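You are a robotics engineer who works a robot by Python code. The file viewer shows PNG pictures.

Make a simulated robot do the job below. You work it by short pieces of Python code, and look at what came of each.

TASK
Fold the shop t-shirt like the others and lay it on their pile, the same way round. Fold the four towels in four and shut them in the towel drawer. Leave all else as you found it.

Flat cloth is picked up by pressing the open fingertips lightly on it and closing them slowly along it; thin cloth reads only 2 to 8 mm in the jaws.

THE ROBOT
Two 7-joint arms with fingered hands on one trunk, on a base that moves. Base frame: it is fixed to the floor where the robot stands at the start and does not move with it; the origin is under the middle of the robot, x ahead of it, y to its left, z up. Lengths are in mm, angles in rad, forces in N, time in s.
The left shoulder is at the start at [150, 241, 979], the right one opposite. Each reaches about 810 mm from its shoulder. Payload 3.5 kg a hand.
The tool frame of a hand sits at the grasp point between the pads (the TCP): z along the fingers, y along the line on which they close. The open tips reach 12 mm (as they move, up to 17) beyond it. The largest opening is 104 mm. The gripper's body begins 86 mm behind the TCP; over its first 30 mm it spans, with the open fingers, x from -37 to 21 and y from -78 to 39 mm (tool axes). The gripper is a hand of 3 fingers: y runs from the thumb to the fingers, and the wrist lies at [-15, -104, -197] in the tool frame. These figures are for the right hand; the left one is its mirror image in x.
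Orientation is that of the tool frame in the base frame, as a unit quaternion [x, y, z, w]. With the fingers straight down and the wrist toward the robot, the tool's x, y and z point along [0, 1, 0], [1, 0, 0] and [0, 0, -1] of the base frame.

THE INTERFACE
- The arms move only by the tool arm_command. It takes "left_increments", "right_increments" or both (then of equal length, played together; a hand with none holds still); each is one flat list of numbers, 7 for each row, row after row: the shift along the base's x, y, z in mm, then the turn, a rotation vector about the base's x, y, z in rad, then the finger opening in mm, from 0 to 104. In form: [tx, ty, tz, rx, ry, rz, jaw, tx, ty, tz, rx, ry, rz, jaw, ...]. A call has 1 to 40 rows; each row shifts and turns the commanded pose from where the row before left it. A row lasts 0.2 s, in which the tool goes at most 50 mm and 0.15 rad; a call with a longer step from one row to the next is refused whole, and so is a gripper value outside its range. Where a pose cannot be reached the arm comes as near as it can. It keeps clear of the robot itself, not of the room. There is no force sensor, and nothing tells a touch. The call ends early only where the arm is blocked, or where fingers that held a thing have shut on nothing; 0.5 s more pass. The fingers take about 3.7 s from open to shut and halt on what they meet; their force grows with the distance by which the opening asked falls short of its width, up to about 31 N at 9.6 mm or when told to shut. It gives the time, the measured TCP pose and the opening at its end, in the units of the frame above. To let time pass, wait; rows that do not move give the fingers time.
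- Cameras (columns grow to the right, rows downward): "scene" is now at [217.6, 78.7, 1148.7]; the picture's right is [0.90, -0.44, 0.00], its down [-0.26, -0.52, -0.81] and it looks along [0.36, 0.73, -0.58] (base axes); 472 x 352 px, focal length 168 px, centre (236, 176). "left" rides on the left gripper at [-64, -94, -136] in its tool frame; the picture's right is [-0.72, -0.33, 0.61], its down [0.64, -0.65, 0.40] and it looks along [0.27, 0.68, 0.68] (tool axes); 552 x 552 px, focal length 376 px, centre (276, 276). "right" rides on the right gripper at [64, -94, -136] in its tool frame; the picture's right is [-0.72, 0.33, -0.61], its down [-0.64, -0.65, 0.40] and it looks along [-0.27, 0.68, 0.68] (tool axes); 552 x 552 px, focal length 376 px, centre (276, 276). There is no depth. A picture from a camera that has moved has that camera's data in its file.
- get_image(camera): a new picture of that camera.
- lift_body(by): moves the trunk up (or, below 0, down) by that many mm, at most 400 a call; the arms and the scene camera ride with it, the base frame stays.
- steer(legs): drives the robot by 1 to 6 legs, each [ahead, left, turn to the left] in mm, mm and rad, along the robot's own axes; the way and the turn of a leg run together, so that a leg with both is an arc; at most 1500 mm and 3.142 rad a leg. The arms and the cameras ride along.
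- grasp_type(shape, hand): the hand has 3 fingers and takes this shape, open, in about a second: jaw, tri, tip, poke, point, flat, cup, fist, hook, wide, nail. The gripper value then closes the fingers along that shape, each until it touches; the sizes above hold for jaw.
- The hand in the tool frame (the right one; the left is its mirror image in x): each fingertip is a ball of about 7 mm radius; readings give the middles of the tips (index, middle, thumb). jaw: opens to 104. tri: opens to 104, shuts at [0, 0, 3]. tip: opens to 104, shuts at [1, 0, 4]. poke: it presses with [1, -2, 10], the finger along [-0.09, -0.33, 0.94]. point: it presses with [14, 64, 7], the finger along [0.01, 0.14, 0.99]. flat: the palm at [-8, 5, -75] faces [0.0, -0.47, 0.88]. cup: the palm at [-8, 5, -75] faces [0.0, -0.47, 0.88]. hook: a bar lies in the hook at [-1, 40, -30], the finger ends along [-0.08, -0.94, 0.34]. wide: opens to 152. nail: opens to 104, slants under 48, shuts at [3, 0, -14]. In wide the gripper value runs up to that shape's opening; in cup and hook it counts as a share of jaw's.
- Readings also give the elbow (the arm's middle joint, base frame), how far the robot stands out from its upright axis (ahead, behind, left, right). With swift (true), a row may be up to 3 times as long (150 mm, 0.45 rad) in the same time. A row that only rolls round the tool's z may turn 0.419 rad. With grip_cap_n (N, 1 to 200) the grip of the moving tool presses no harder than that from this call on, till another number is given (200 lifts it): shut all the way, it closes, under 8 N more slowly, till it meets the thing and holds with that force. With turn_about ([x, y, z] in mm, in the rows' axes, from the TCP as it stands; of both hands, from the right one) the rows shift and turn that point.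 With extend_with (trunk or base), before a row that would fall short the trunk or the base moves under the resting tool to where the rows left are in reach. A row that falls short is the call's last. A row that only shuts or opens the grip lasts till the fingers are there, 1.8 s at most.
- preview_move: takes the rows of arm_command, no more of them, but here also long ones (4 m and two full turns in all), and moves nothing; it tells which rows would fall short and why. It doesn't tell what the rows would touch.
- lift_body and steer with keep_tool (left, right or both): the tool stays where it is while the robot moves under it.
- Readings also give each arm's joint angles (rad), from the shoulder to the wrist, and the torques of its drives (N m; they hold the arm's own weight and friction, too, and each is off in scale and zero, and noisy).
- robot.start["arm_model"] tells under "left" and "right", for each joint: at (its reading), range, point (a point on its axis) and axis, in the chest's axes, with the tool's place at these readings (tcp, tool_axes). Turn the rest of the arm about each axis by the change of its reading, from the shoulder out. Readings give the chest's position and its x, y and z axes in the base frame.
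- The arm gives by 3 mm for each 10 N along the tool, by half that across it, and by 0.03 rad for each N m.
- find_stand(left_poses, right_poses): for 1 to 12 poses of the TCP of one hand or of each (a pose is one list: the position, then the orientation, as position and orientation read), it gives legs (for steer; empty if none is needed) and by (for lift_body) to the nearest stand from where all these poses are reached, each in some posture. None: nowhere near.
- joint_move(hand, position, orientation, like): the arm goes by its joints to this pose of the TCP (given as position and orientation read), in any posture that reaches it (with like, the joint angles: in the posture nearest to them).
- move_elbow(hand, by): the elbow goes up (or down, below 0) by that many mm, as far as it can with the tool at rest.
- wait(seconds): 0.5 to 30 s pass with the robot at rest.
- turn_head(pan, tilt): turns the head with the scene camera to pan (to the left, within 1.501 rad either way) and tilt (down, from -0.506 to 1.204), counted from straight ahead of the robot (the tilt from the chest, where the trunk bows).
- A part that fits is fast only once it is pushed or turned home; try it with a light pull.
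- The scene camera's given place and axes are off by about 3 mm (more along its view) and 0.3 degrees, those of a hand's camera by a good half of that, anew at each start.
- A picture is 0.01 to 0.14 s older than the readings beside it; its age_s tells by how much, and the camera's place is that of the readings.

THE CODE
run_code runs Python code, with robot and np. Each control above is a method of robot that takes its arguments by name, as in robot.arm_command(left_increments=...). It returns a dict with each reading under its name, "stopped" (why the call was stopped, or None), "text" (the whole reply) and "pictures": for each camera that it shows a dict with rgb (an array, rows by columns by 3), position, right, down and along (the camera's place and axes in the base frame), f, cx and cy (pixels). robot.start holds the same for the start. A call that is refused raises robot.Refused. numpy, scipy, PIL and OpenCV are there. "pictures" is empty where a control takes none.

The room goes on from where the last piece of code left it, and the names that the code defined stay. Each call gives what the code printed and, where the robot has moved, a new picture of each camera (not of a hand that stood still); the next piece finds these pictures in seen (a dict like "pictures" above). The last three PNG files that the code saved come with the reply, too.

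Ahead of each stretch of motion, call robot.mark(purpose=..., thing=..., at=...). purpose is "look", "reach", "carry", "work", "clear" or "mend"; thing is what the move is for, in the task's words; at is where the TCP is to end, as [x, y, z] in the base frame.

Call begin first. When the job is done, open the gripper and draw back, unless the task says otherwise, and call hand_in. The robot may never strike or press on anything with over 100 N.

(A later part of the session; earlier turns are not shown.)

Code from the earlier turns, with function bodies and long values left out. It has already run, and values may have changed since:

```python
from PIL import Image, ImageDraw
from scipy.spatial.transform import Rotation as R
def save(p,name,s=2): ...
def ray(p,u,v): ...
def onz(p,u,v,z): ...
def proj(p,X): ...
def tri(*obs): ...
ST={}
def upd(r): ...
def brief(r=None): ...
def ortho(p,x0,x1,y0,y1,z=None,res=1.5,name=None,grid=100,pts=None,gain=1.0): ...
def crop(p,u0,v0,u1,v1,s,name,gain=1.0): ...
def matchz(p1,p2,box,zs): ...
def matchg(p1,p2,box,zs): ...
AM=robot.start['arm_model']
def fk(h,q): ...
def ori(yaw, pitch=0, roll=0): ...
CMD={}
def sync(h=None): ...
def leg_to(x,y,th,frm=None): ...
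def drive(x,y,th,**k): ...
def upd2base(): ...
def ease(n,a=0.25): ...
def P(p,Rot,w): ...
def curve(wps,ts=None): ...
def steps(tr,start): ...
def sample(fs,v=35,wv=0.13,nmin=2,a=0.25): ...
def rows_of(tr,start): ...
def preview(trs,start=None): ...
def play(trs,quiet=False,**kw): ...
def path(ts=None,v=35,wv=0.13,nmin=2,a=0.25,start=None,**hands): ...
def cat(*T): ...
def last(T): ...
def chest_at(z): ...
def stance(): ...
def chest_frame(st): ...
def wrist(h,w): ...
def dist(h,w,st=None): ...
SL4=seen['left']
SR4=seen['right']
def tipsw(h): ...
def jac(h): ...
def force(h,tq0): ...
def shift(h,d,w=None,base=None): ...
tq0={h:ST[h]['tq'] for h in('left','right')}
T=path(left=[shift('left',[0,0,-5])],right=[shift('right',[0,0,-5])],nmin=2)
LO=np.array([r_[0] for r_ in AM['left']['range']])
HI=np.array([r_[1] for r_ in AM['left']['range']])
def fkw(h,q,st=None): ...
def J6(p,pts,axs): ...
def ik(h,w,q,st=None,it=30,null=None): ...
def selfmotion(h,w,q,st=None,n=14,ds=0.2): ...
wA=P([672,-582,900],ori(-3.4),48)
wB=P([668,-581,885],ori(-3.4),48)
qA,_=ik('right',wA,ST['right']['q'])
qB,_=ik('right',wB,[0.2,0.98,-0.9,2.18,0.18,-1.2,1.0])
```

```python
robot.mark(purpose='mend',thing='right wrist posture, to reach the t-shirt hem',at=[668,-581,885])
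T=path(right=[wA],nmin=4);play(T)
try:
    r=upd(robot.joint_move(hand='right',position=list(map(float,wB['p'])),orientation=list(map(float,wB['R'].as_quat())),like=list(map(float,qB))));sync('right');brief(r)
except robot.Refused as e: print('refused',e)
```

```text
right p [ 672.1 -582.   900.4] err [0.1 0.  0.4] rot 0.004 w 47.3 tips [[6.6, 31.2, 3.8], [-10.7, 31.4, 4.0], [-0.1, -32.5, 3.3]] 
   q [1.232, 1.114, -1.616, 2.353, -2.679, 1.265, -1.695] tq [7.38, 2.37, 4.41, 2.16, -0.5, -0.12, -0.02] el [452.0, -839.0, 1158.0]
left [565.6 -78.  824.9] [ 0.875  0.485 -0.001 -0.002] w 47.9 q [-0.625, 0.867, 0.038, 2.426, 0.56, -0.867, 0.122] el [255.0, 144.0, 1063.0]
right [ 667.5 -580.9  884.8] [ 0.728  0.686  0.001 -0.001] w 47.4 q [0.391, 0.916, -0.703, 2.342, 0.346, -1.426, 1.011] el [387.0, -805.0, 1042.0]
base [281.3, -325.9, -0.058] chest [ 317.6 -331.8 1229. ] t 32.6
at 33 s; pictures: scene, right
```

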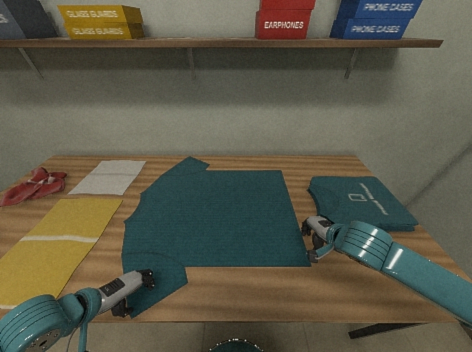

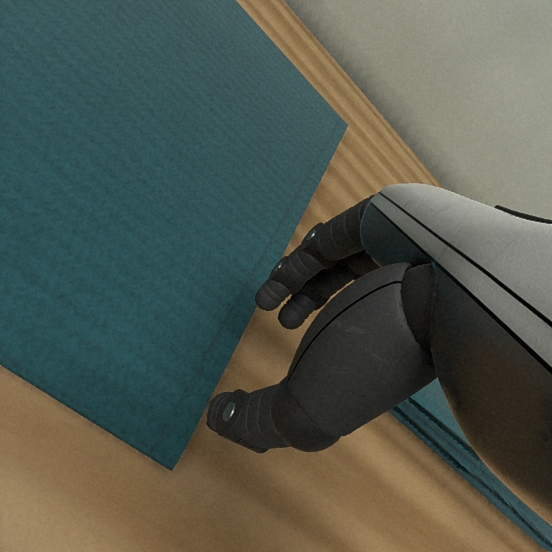

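```python
SR5=seen['right'];print(tri((SR5,173,470),(SR4,210,460)))
robot.mark(purpose='reach',thing='shop t-shirt, near sleeve and hem corner',at=[663,-580,812])
T=path(left=[P([566,-77,818],ori(-32),48)],right=[P([663,-580,818],ori(-3.4),48)],nmin=5)
if preview(T):
    play(T);tq0={h:ST[h]['tq'] for h in('left','right')}
    T=path(left=[shift('left',[0,0,-6])],right=[shift('right',[0,0,-6])],nmin=2)
    play(T)
    for h in tq0: print(h,force(h,tq0[h]))
```

```text
(array([ 626.3, -598.6,  798.4]), [array([0. , 0.1]), array([-0. , -0.2])])
preview(5 rows,k=1): every row is in reach
left p [566.5 -76.7 818.2] err [0.5 0.3 0.2] rot 0.004 w 47.9 tips [[-5.8, 30.0, 5.2], [11.4, 31.5, 4.4], [0.5, -31.9, 2.5]] 
   q [-0.625, 0.857, 0.023, 2.398, 0.548, -0.838, 0.106] tq [0.01, 5.09, 2.4, 4.06, 0.02, 0.48, 0.13] el [254.0, 142.0, 1062.0]
right p [ 664.1 -580.2  818.8] err [ 1.1 -0.2  0.8] rot 0.007 w 47.4 tips [[6.6, 31.2, 3.8], [-10.7, 31.4, 4.0], [-0.1, -32.5, 3.3]] 
   q [0.3, 0.874, -0.789, 2.192, 0.182, -1.257, 1.035] tq [5.76, 4.84, 3.38, 4.3, -0.38, 0.19, 0.01] el [370.0, -795.0, 1026.0]
left p [566.5 -76.9 813.2] err [0.5 0.1 1.2] rot 0.008 w 48.0 tips [[-5.8, 30.0, 5.2], [11.4, 31.5, 4.4], [0.5, -31.9, 2.5]] 
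   q [-0.62, 0.85, 0.01, 2.382, 0.541, -0.826, 0.099] tq [-0.8, 4.64, 2.44, 3.43, 0.0, 0.34, 0.13] el [253.0, 140.0, 1060.0]
right p [ 664.  -580.3  813.8] err [ 1.  -0.3  1.8] rot 0.006 w 47.6 tips [[6.6, 31.2, 3.8], [-10.7, 31.4, 4.0], [-0.1, -32.5, 3.3]] 
   q [0.291, 0.869, -0.792, 2.178, 0.166, -1.241, 1.037] tq [3.97, 6.04, 2.57, 4.44, -0.12, 0.14, 0.07] el [369.0, -793.0, 1025.0]
left [-0.1  0.   1.9]
right [2.2 0.3 0.5]
at 35 s; pictures: scene, right, left
```

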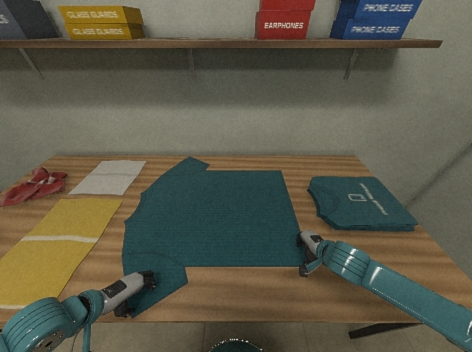

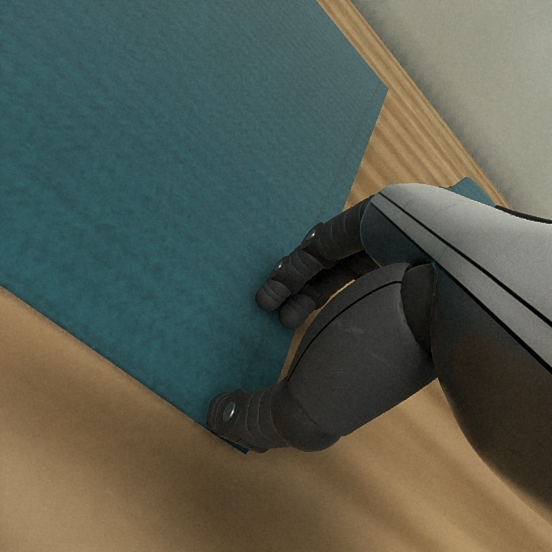

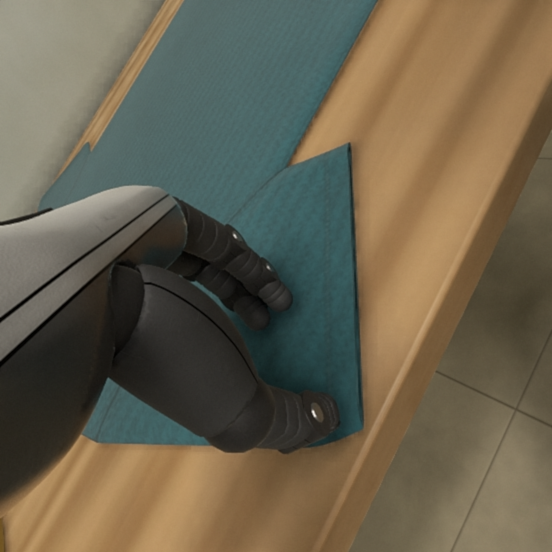

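```python
SL6=seen['left'];SR6=seen['right']
zs=np.arange(790,815,0.5)
print(tri((SL6,350,143),(SL4,368.5,172)),tri((SL6,364,429),(SL4,388,440)),tri((SL6,99,443),(SL4,131,447)))
print(tri((SR6,247,453),(SR5,173,470),(SR4,210,460)))
T=path(left=[shift('left',[0,0,-4])],right=[shift('right',[0,0,-4])],nmin=2)
play(T)
for h in tq0: print(h,force(h,tq0[h]))
```

```text
(array([ 603.8, -201.6,  801.9]), [array([ 0.3, -0.2]), array([-0.2,  0.1])]) (array([528.5, -61.4, 795.7]), [array([-0.2,  0.5]), array([ 0.2, -0.4])]) (array([699.2,  40.7, 801.7]), [array([ 0.2, -0.6]), array([-0.1,  0.5])])
(array([ 625.7, -597.7,  800.5]), [array([-0.1,  0.1]), array([-0.1,  0.1]), array([ 0.2, -0.3])])
left p [566.7 -77.3 813. ] err [ 0.7 -0.3  5. ] rot 0.013 w 46.6 tips [[-6.3, 30.7, 3.6], [11.4, 31.5, 4.4], [0.5, -31.9, 2.5]] 
   q [-0.62, 0.848, 0.009, 2.377, 0.541, -0.815, 0.096] tq [-1.7, 5.15, 1.03, 0.13, -0.03, -0.54, 0.01] el [253.0, 140.0, 1060.0]
right p [ 665.  -580.3  813.5] err [ 2.  -0.3  5.5] rot 0.013 w 46.6 tips [[6.1, 29.9, 3.4], [-11.6, 30.1, 4.1], [0.1, -32.6, 2.7]] 
   q [0.288, 0.867, -0.791, 2.173, 0.157, -1.232, 1.038] tq [1.68, 5.93, 0.54, 1.56, 0.4, -0.18, 0.02] el [369.0, -793.0, 1024.0]
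left [-1.5  0.2 11.8]
right [-0.5 -0.2 11. ]
at 36 s; pictures: scene
```

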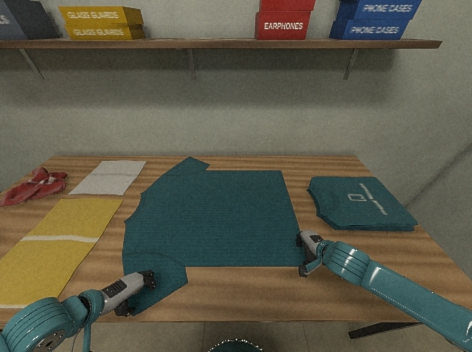

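```python
def close_tr(hands,dz=0,w1=0,step=4,hold=3):
    out={}
    n=max(int(np.ceil((CMD[h]['w']-12)/step)) for h in hands)
    for h in hands:
        c=CMD[h];d=dz[h] if isinstance(dz,dict) else dz
        ws=list(np.linspace(c['w'],12,n+1)[1:])+[6,w1]+[w1]*hold
        out[h]=[P(c['p']+[0,0,d],c['R'],w) for w in ws]
    return out
def hands_img(hs=('left','right'),box=(130,170,450,490),s=3,gain=1.6,name='h.png'):
    ims=[]
    for h in hs:
        p=robot.get_image(camera=h)['pictures'][h]
        ims.append(np.asarray(Image.fromarray(np.clip(p['rgb'].astype(float)*gain,0,255).astype(np.uint8)).crop(box).resize((700,700),Image.BICUBIC)))
    Image.fromarray(np.hstack(ims)).save(name)
T=close_tr(['left','right'],dz=3)
play(T)
for h in tq0: print(h,force(h,tq0[h]))
hands_img(box=(120,200,440,520))
```

```text
left p [566.3 -77.4 812.5] err [ 0.3 -0.4  1.5] rot 0.004 w 6.0 tips [[-6.1, 9.9, 3.3], [10.8, 5.9, 0.6], [-2.0, -2.3, 0.7]] 
   q [-0.616, 0.852, 0.007, 2.379, 0.546, -0.822, 0.098] tq [-0.66, 4.89, 2.16, 2.72, -0.19, 0.01, 0.08] el [254.0, 140.0, 1060.0]
right p [ 663.6 -579.5  813.2] err [0.6 0.5 2.2] rot 0.005 w 5.2 tips [[7.0, 9.2, 3.4], [-11.4, 6.6, 1.6], [0.3, -2.5, -0.3]] 
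   q [0.29, 0.869, -0.791, 2.176, 0.168, -1.237, 1.035] tq [4.27, 5.87, 2.52, 2.93, -0.28, -0.17, -0.02] el [369.0, -793.0, 1024.0]
left [-0.3 -0.9  3.6]
right [-0.2  1.2  4.1]
at 41 s; pictures: scene, right, left, h.png
```

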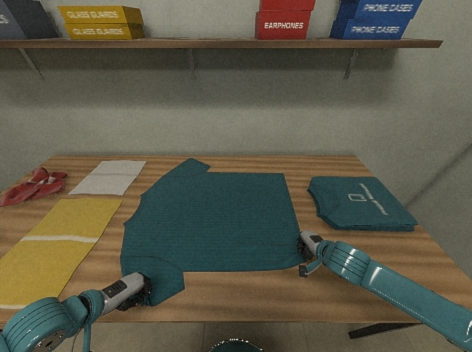

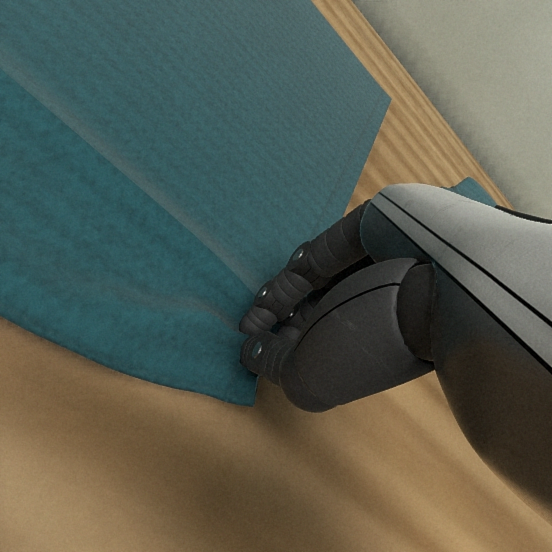

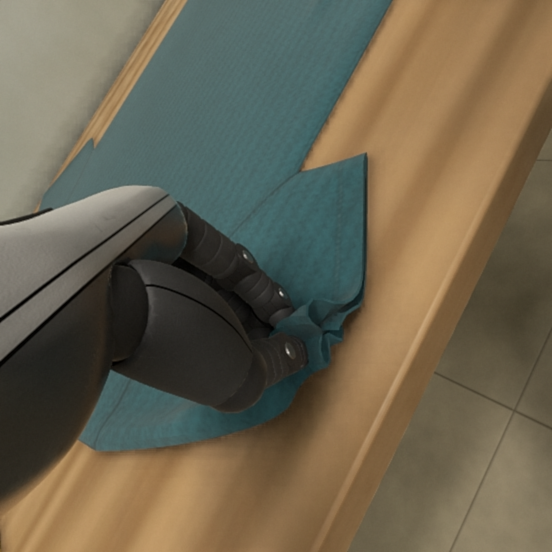

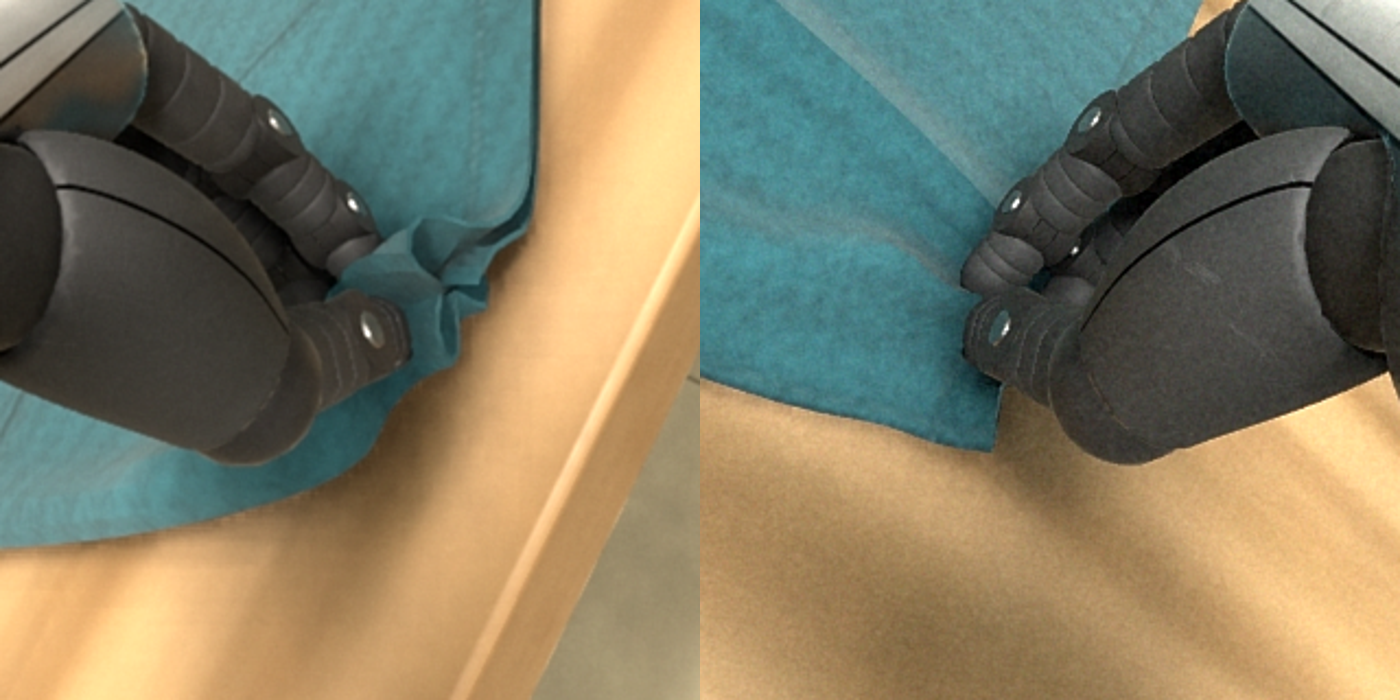

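```python
print({h:(CMD[h]['p'],CMD[h]['w']) for h in CMD});brief()
def scene(): return robot.get_image(camera='scene')['pictures']['scene']
SG=scene();ortho(SG,480,1350,-800,200,name='a.png',gain=1.5,res=0.9,grid=50)
```

```text
{'left': (array([566., -77., 811.]), 0.0), 'right': (array([ 663., -580.,  811.]), 0.0)}
left [566.3 -77.4 812.5] [0.875 0.485 0.001 0.002] w 6.0 q [-0.616, 0.852, 0.007, 2.379, 0.546, -0.822, 0.098] el [254.0, 140.0, 1060.0]
right [ 663.6 -579.5  813.2] [ 0.727  0.686 -0.001  0.002] w 5.2 q [0.29, 0.869, -0.791, 2.176, 0.168, -1.237, 1.035] el [369.0, -793.0, 1024.0]
base [281.3, -325.9, -0.058] chest [ 316.9 -331.8 1230. ] t 41.0
at 41 s; pictures: a.png
```

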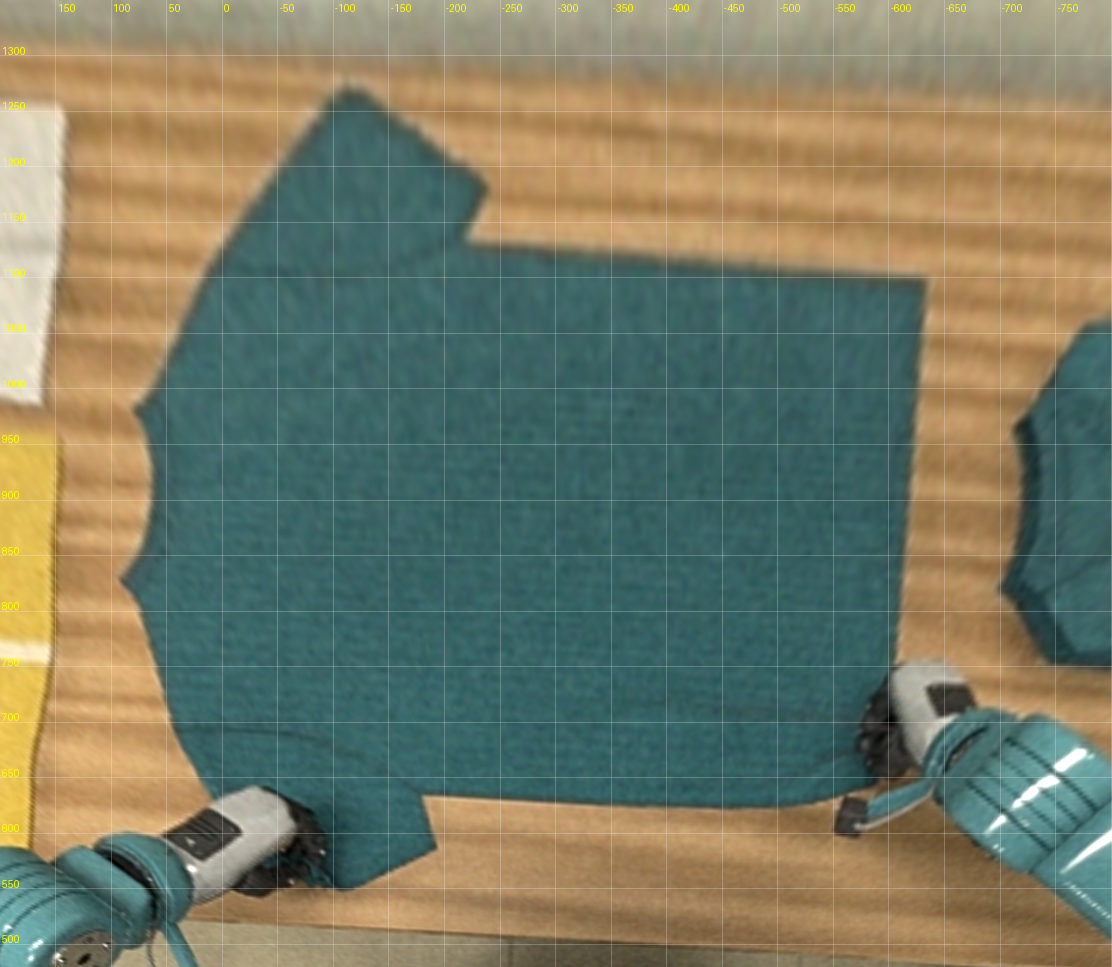

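```python
robot.mark(purpose='work',thing='shop t-shirt, fold the near side in',at=[928,-104,825])
T=path(left=[P([600,-79,865],ori(-30),0)],right=[P([672,-580,840],ori(-3.4),0)],nmin=5)
if preview(T): play(T)
hands_img(box=(120,200,440,520))
```

```text
preview(5 rows,k=1): every row is in reach
left p [599.9 -78.3 865.3] err [-0.1  0.7  0.3] rot 0.006 w 4.6 tips [[-6.0, 11.3, 2.4], [10.2, 6.3, 1.9], [-2.0, -2.3, 0.7]] 
   q [-0.466, 0.923, 0.059, 2.464, 0.654, -1.011, 0.206] tq [1.56, 6.57, 2.78, 3.51, -0.05, 0.46, 0.16] el [290.0, 152.0, 1061.0]
right p [ 673.5 -580.5  840.8] err [ 1.5 -0.5  0.8] rot 0.006 w 4.7 tips [[5.7, 8.4, 2.3], [-10.2, 7.4, 2.4], [0.3, -2.5, -0.3]] 
   q [0.346, 0.874, -0.761, 2.22, 0.243, -1.312, 1.005] tq [5.72, 5.21, 3.58, 3.94, -0.53, 0.24, 0.04] el [380.0, -795.0, 1030.0]
at 43 s; pictures: scene, right, left, h.png
```

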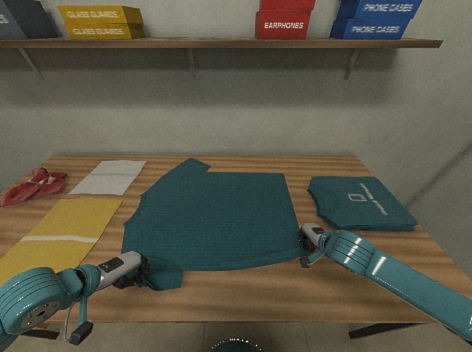

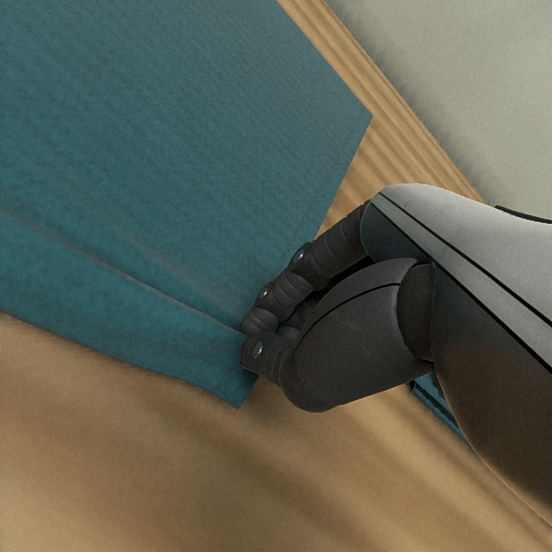

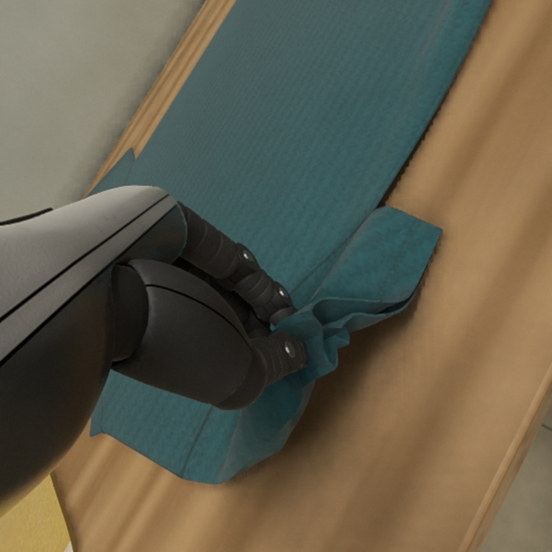

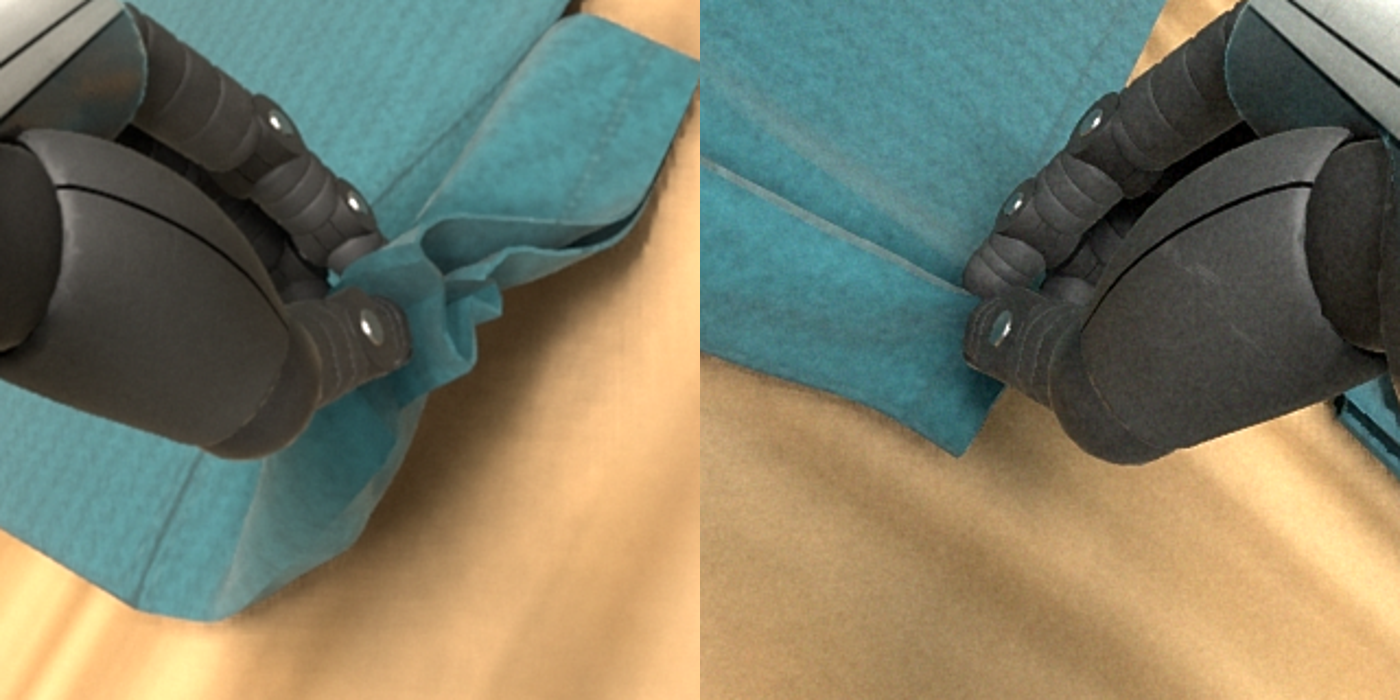

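```python
T=path(left=[P([680,-86,935],ori(-20),0),P([770,-93,950],ori(-5),0),P([860,-99,908],ori(10),0),P([930,-104,838],ori(18),0)],
       right=[P([695,-582,855],ori(-3.4,-8),0),P([720,-584,860],ori(-3.4,-18),0),P([746,-586,851],ori(-3.4,-28),0),P([762,-587,833],ori(-3.4,-35),0)],v=28)
if preview(T): play(T)
SG=scene();ortho(SG,480,1350,-800,200,name='a.png',gain=1.8,res=0.9,grid=50)
```

```text
preview(20 rows,k=1): every row is in reach
left p [ 930.1 -103.8  838.4] err [0.1 0.2 0.4] rot 0.009 w 2.3 tips [[-6.4, 10.1, 4.0], [10.8, 4.4, 1.8], [-0.7, -1.9, 0.1]] 
   q [0.803, 0.302, -0.513, 1.194, 0.112, -1.216, 0.754] tq [13.27, 2.18, 2.82, 4.42, -0.47, 0.3, 0.22] el [561.0, -29.0, 1019.0]
right p [ 763.  -587.1  833.4] err [ 1.  -0.1  0.4] rot 0.003 w 4.6 tips [[5.7, 8.4, 2.3], [-11.8, 6.8, 2.2], [0.3, -2.5, -0.3]] 
   q [0.904, 0.476, -0.789, 1.292, 0.812, -1.632, 0.503] tq [11.14, 2.78, 3.3, 4.26, -0.01, 0.04, 0.02] el [529.0, -705.0, 1048.0]
at 48 s; pictures: scene, right, left, a.png
```

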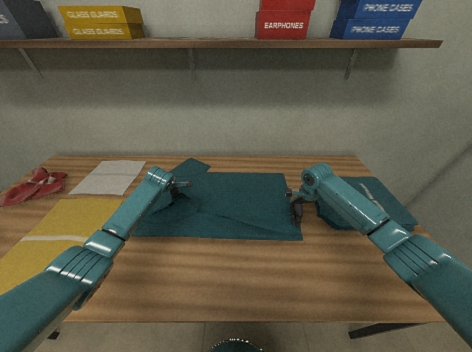

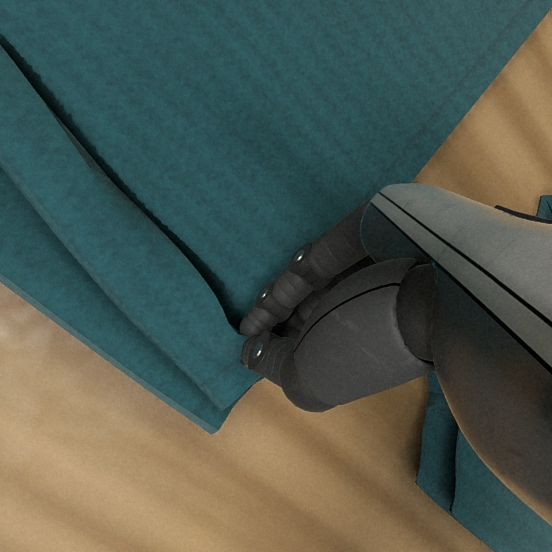

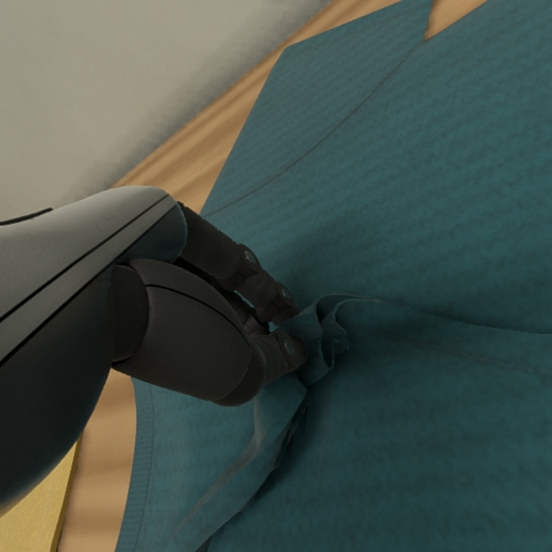

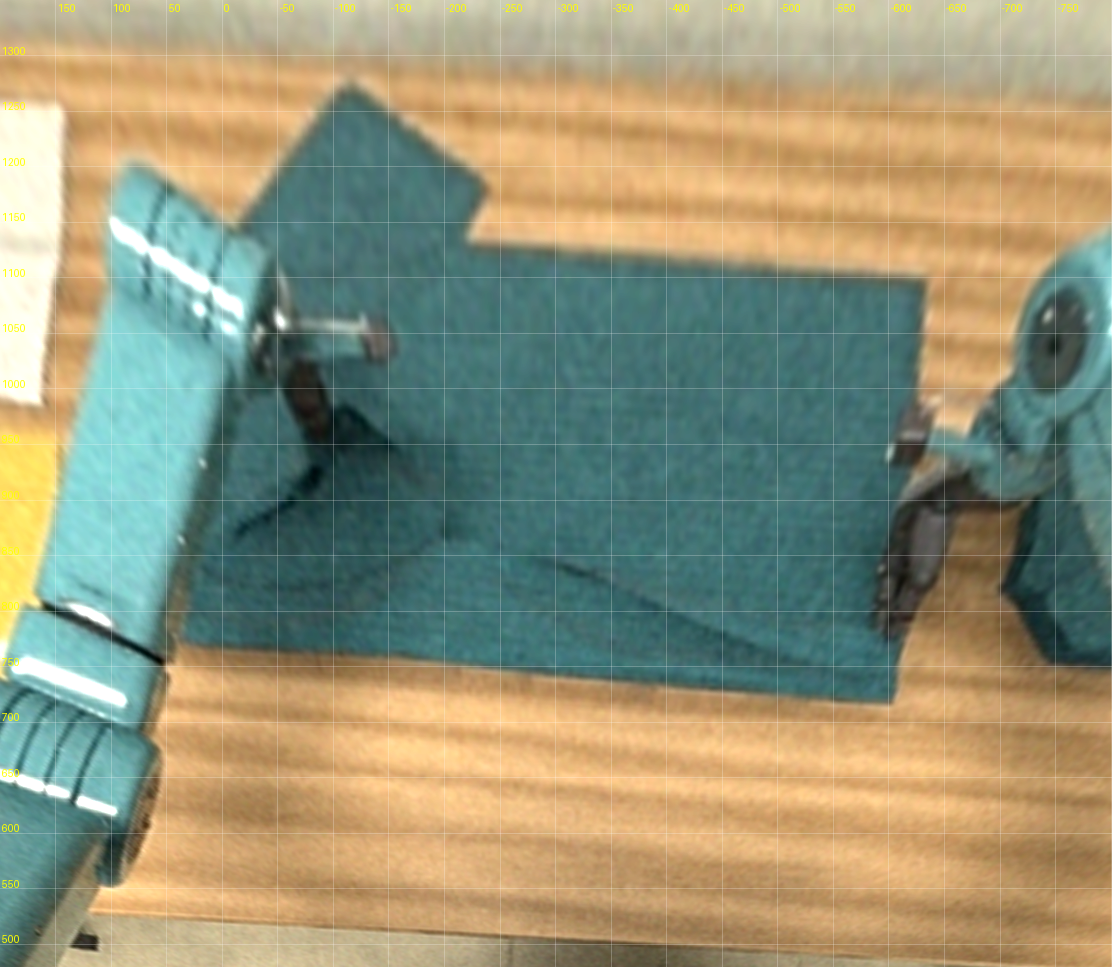

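```python
def open_tr(hands,w=36,n=5,d=(0,0,0)):
    return {h:[shift(h,np.array(d[h] if isinstance(d,dict) else d)*(i+1)/n,w=min(w,8+(w-8)*(i+1)/(n-1))) for i in range(n)] for h in hands}
robot.mark(purpose='clear',thing='shop t-shirt',at=[860,-60,890])
T1=open_tr(['left','right'],w=36,n=5,d={'left':(4,0,-4),'right':(6,0,2)})
T2=path(start=last(T1),left=[P([925,-95,875],ori(14),44),P([850,-40,890],ori(0),48)],right=[P([768,-590,865],ori(-3.4,-25),44),P([735,-600,885],ori(-3.4,-8),48)],nmin=7)
T=cat(T1,T2)
if preview(T): play(T)
SG=scene();ortho(SG,480,1350,-800,200,name='a.png',gain=1.8,res=0.9,grid=50)
```

```text
preview(13 rows,k=1): every row is in reach
left p [850.4 -39.2 890.5] err [0.4 0.8 0.5] rot 0.011 w 46.7 tips [[-5.8, 30.6, 4.5], [10.6, 31.1, 4.1], [0.5, -30.8, 3.3]] 
   q [0.562, 0.663, -0.37, 1.717, 0.501, -1.293, 0.454] tq [10.22, 4.59, 3.63, 3.32, -0.16, 0.34, 0.17] el [492.0, 77.0, 1020.0]
right p [ 735.6 -599.5  886.1] err [0.6 0.5 1.1] rot 0.005 w 46.7 tips [[5.8, 31.7, 3.3], [-10.4, 30.4, 3.9], [0.0, -30.8, 2.7]] 
   q [0.646, 0.798, -0.712, 2.0, 0.599, -1.461, 0.801] tq [8.8, 4.32, 3.9, 3.29, -0.17, 0.22, -0.01] el [445.0, -783.0, 1046.0]
at 51 s; pictures: scene, right, left, a.png
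```

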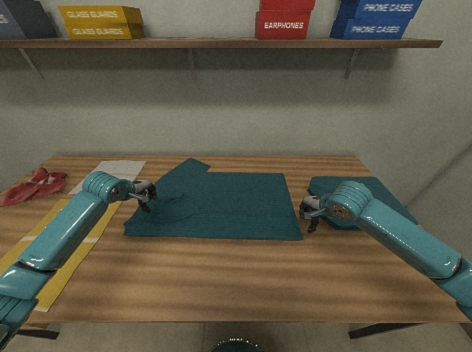

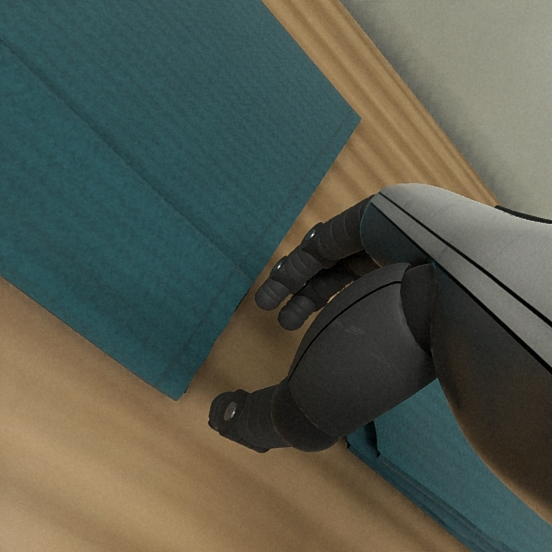

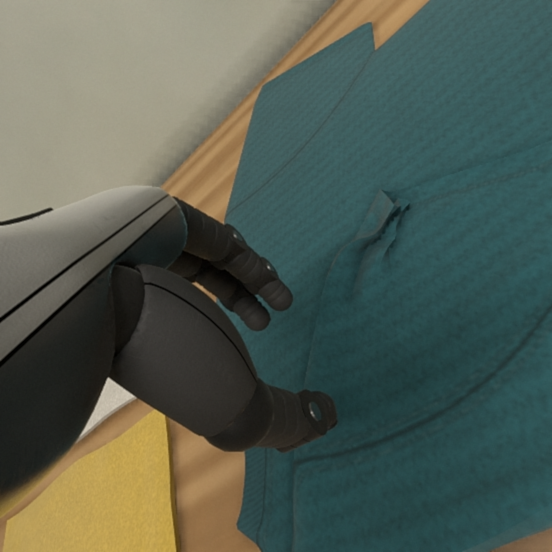

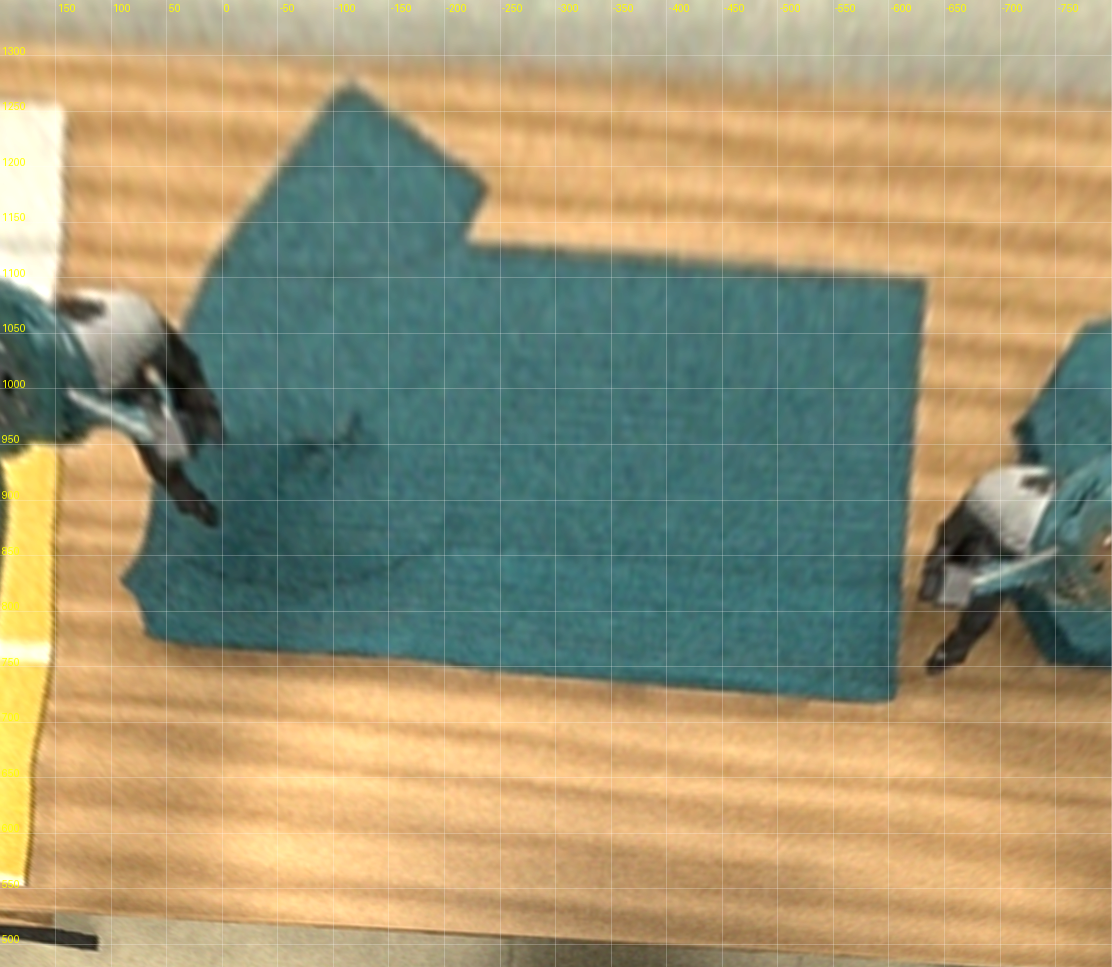

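```python
robot.mark(purpose='reach',thing='shop t-shirt, folded near edge',at=[793,30,814])
T=path(left=[P([805,20,850],ori(-20),16),P([793,30,822],ori(-25),16)],right=[P([738,-580,850],ori(25),16),P([742,-573,822],ori(35),16)],ts=[0,.65,1],nmin=8)
Tp=path(start=last(T),left=[P([793,30,813],ori(-25),16)],right=[P([742,-573,813],ori(35),16)],nmin=2)
Td=path(start=last(Tp),left=[P([583,44,813],ori(-25),16)],right=[P([544,-559,813],ori(35),16)],v=18)
if preview(cat(T,Tp,Td)):
    play(T);tq0={h:ST[h]['tq'] for h in('left','right')}
    play(Tp)
    for h in tq0: print(h,force(h,tq0[h]))
```

```text
preview(25 rows,k=1): every row is in reach
left p [793.3  30.3 822.6] err [0.3 0.3 0.6] rot 0.007 w 16.4 tips [[-6.1, 12.7, 4.6], [11.0, 13.7, 3.8], [0.1, -12.8, 2.0]] 
   q [0.304, 0.901, -0.288, 1.588, 1.056, -0.908, -0.237] tq [7.77, 8.45, 4.83, 2.89, 0.05, 0.44, 0.17] el [428.0, 134.0, 1043.0]
right p [ 742.7 -572.9  822.6] err [0.7 0.1 0.6] rot 0.005 w 17.8 tips [[6.3, 15.3, 3.8], [-10.8, 15.1, 3.9], [-0.1, -15.7, 2.4]] 
   q [0.602, 0.855, -0.836, 1.799, 0.89, -0.883, 0.047] tq [7.85, 5.79, 4.71, 4.08, 0.01, 0.54, 0.12] el [430.0, -793.0, 1048.0]
left p [793.6  30.4 815.1] err [0.6 0.4 2.1] rot 0.011 w 11.4 tips [[-6.3, 10.1, 3.3], [11.1, 12.4, 4.0], [0.9, -12.6, 2.3]] 
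   q [0.304, 0.888, -0.295, 1.566, 1.054, -0.89, -0.253] tq [6.85, 8.02, 3.68, 2.57, -0.09, 0.06, 0.1] el [429.0, 132.0, 1040.0]
right p [ 743.3 -572.7  816. ] err [1.3 0.3 3. ] rot 0.009 w 16.6 tips [[6.3, 15.3, 3.8], [-10.6, 15.3, 2.6], [0.6, -16.7, 2.9]] 
   q [0.593, 0.846, -0.84, 1.78, 0.885, -0.864, 0.038] tq [6.29, 5.55, 2.93, 3.15, -0.07, 0.03, 0.04] el [429.0, -791.0, 1046.0]
left [0.5 0.  2.3]
right [-0.2 -0.3  4.7]
at 54 s; pictures: scene, right, left
```

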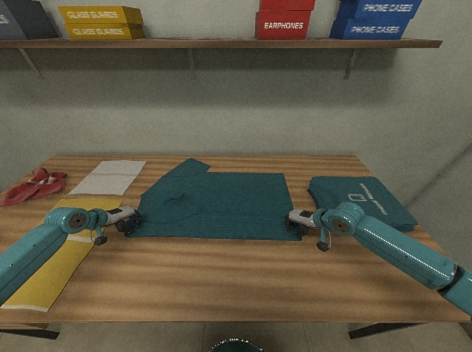

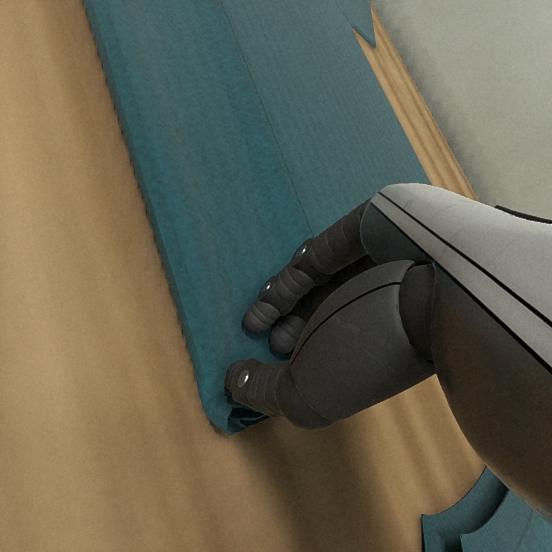

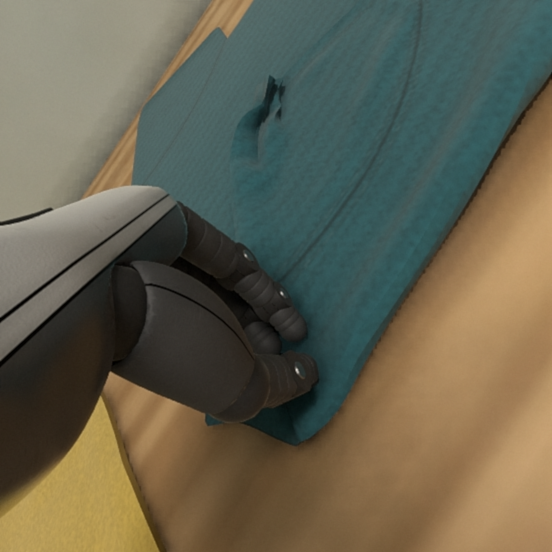

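```python
robot.mark(purpose='work',thing='shop t-shirt, slide it nearer',at=[583,44,813])
T=path(left=[P([733,34,812.5],ori(-25),16)],right=[P([685,-569,813],ori(35),16)],v=18)
play(T)
SG=scene();ortho(SG,480,1350,-800,200,name='a.png',gain=1.8,res=0.9,grid=50)
```

```text
left p [734.9  34.1 815.4] err [1.9 0.1 2.9] rot 0.015 w 9.9 tips [[-6.2, 10.0, 3.7], [10.9, 11.3, 4.0], [0.9, -12.6, 2.3]] 
   q [0.01, 1.012, -0.171, 1.787, 1.044, -0.794, -0.14] tq [4.12, 8.89, 3.39, 1.4, 0.13, -0.17, 0.07] el [377.0, 159.0, 1062.0]
right p [ 687.6 -568.7  815.9] err [2.6 0.3 2.9] rot 0.011 w 17.8 tips [[6.3, 15.3, 3.8], [-10.6, 15.3, 2.6], [0.6, -16.7, 2.9]] 
   q [0.44, 0.955, -0.81, 1.993, 0.761, -0.845, 0.185] tq [4.29, 6.56, 2.07, 2.9, 0.3, -0.13, 0.01] el [391.0, -812.0, 1053.0]
at 55 s; pictures: scene, right, left, a.png
```

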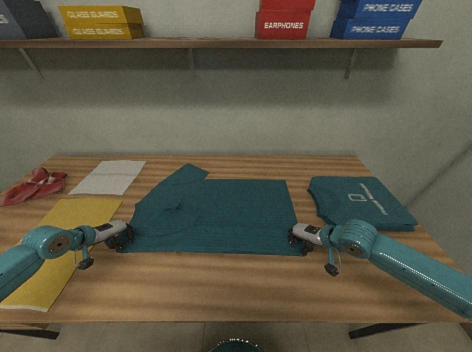

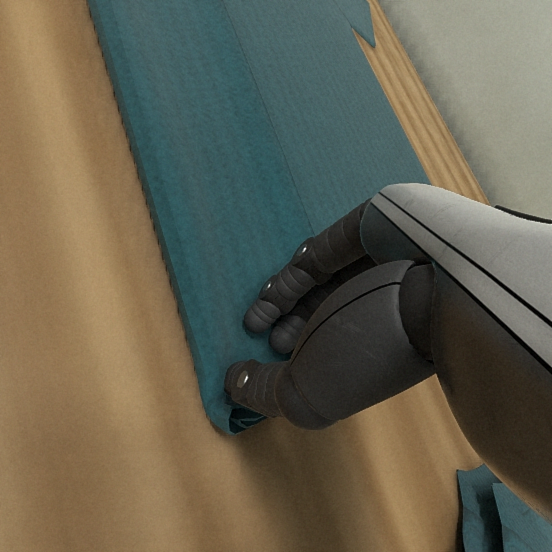

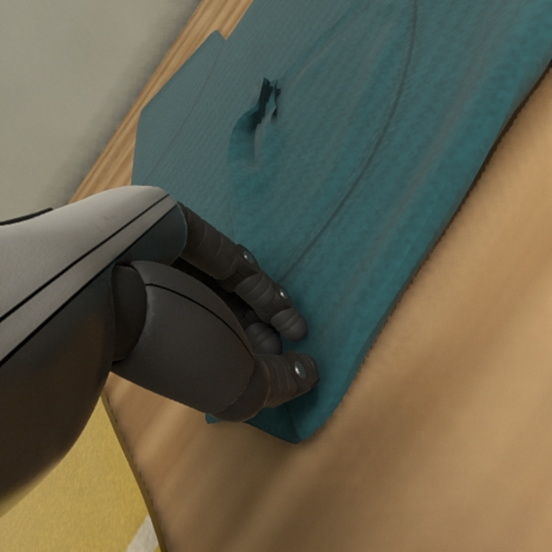

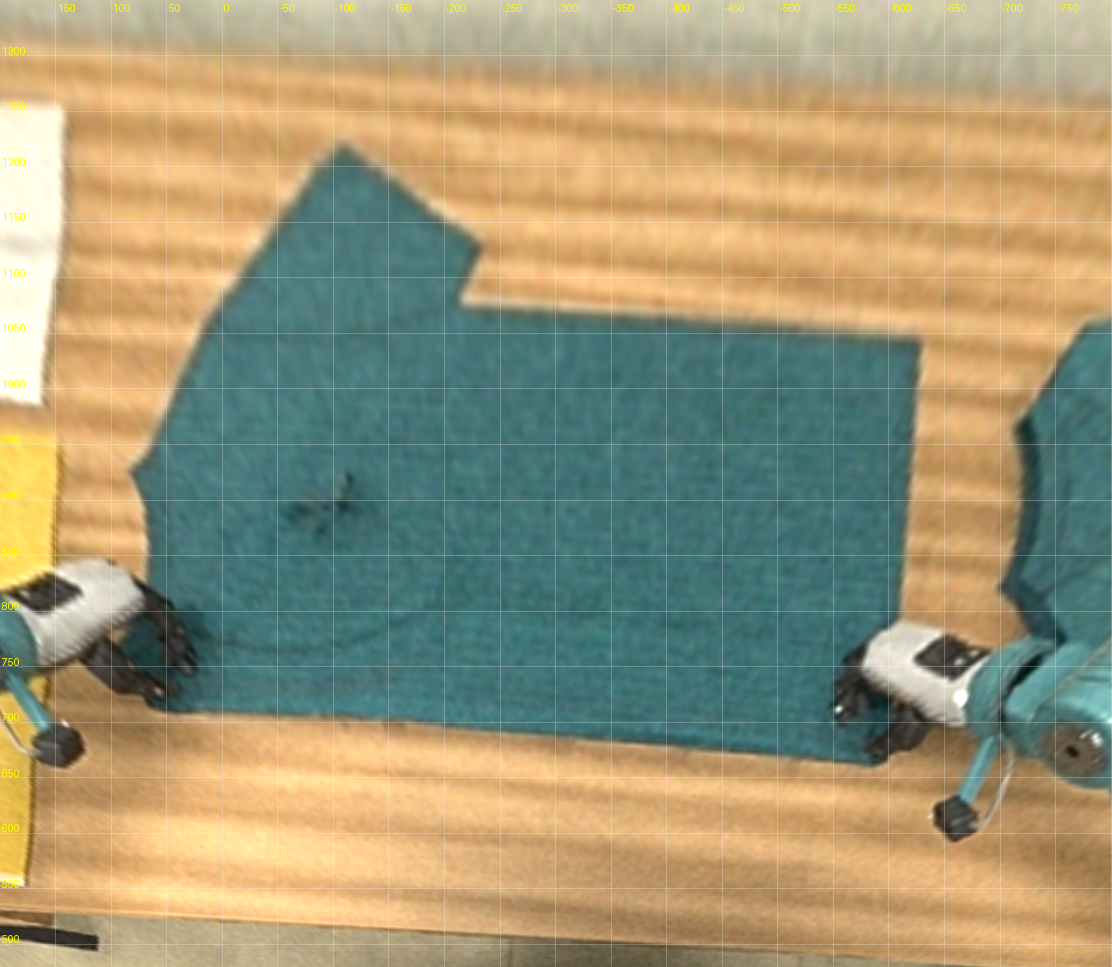

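```python
T=path(left=[P([572,45,812.5],ori(-25),16)],right=[P([534,-558,813],ori(35),16)],v=24)
if preview(T): play(T)
SG=scene();ortho(SG,450,1250,-800,200,name='a.png',gain=1.8,res=0.9,grid=50)
```

```text
preview(9 rows,k=1): every row is in reach
left p [573.5  45.4 815.2] err [1.5 0.4 2.7] rot 0.014 w 9.8 tips [[-6.9, 10.7, 3.7], [10.9, 11.3, 4.0], [0.9, -12.6, 2.3]] 
   q [-0.944, 0.948, 0.442, 2.176, 1.002, -0.569, -0.169] tq [-2.27, 4.26, 1.93, 1.45, -0.04, -0.24, 0.13] el [234.0, 166.0, 1123.0]
right p [ 536.4 -557.2  815.9] err [2.4 0.8 2.9] rot 0.009 w 16.4 tips [[7.2, 14.0, 4.2], [-10.7, 14.6, 3.8], [0.6, -16.7, 2.9]] 
   q [-0.061, 1.21, -0.749, 2.419, 0.239, -0.764, 0.618] tq [0.97, 6.95, 0.83, 3.44, 0.38, -0.04, 0.02] el [308.0, -848.0, 1101.0]
at 58 s; pictures: scene, right, left, a.png
```

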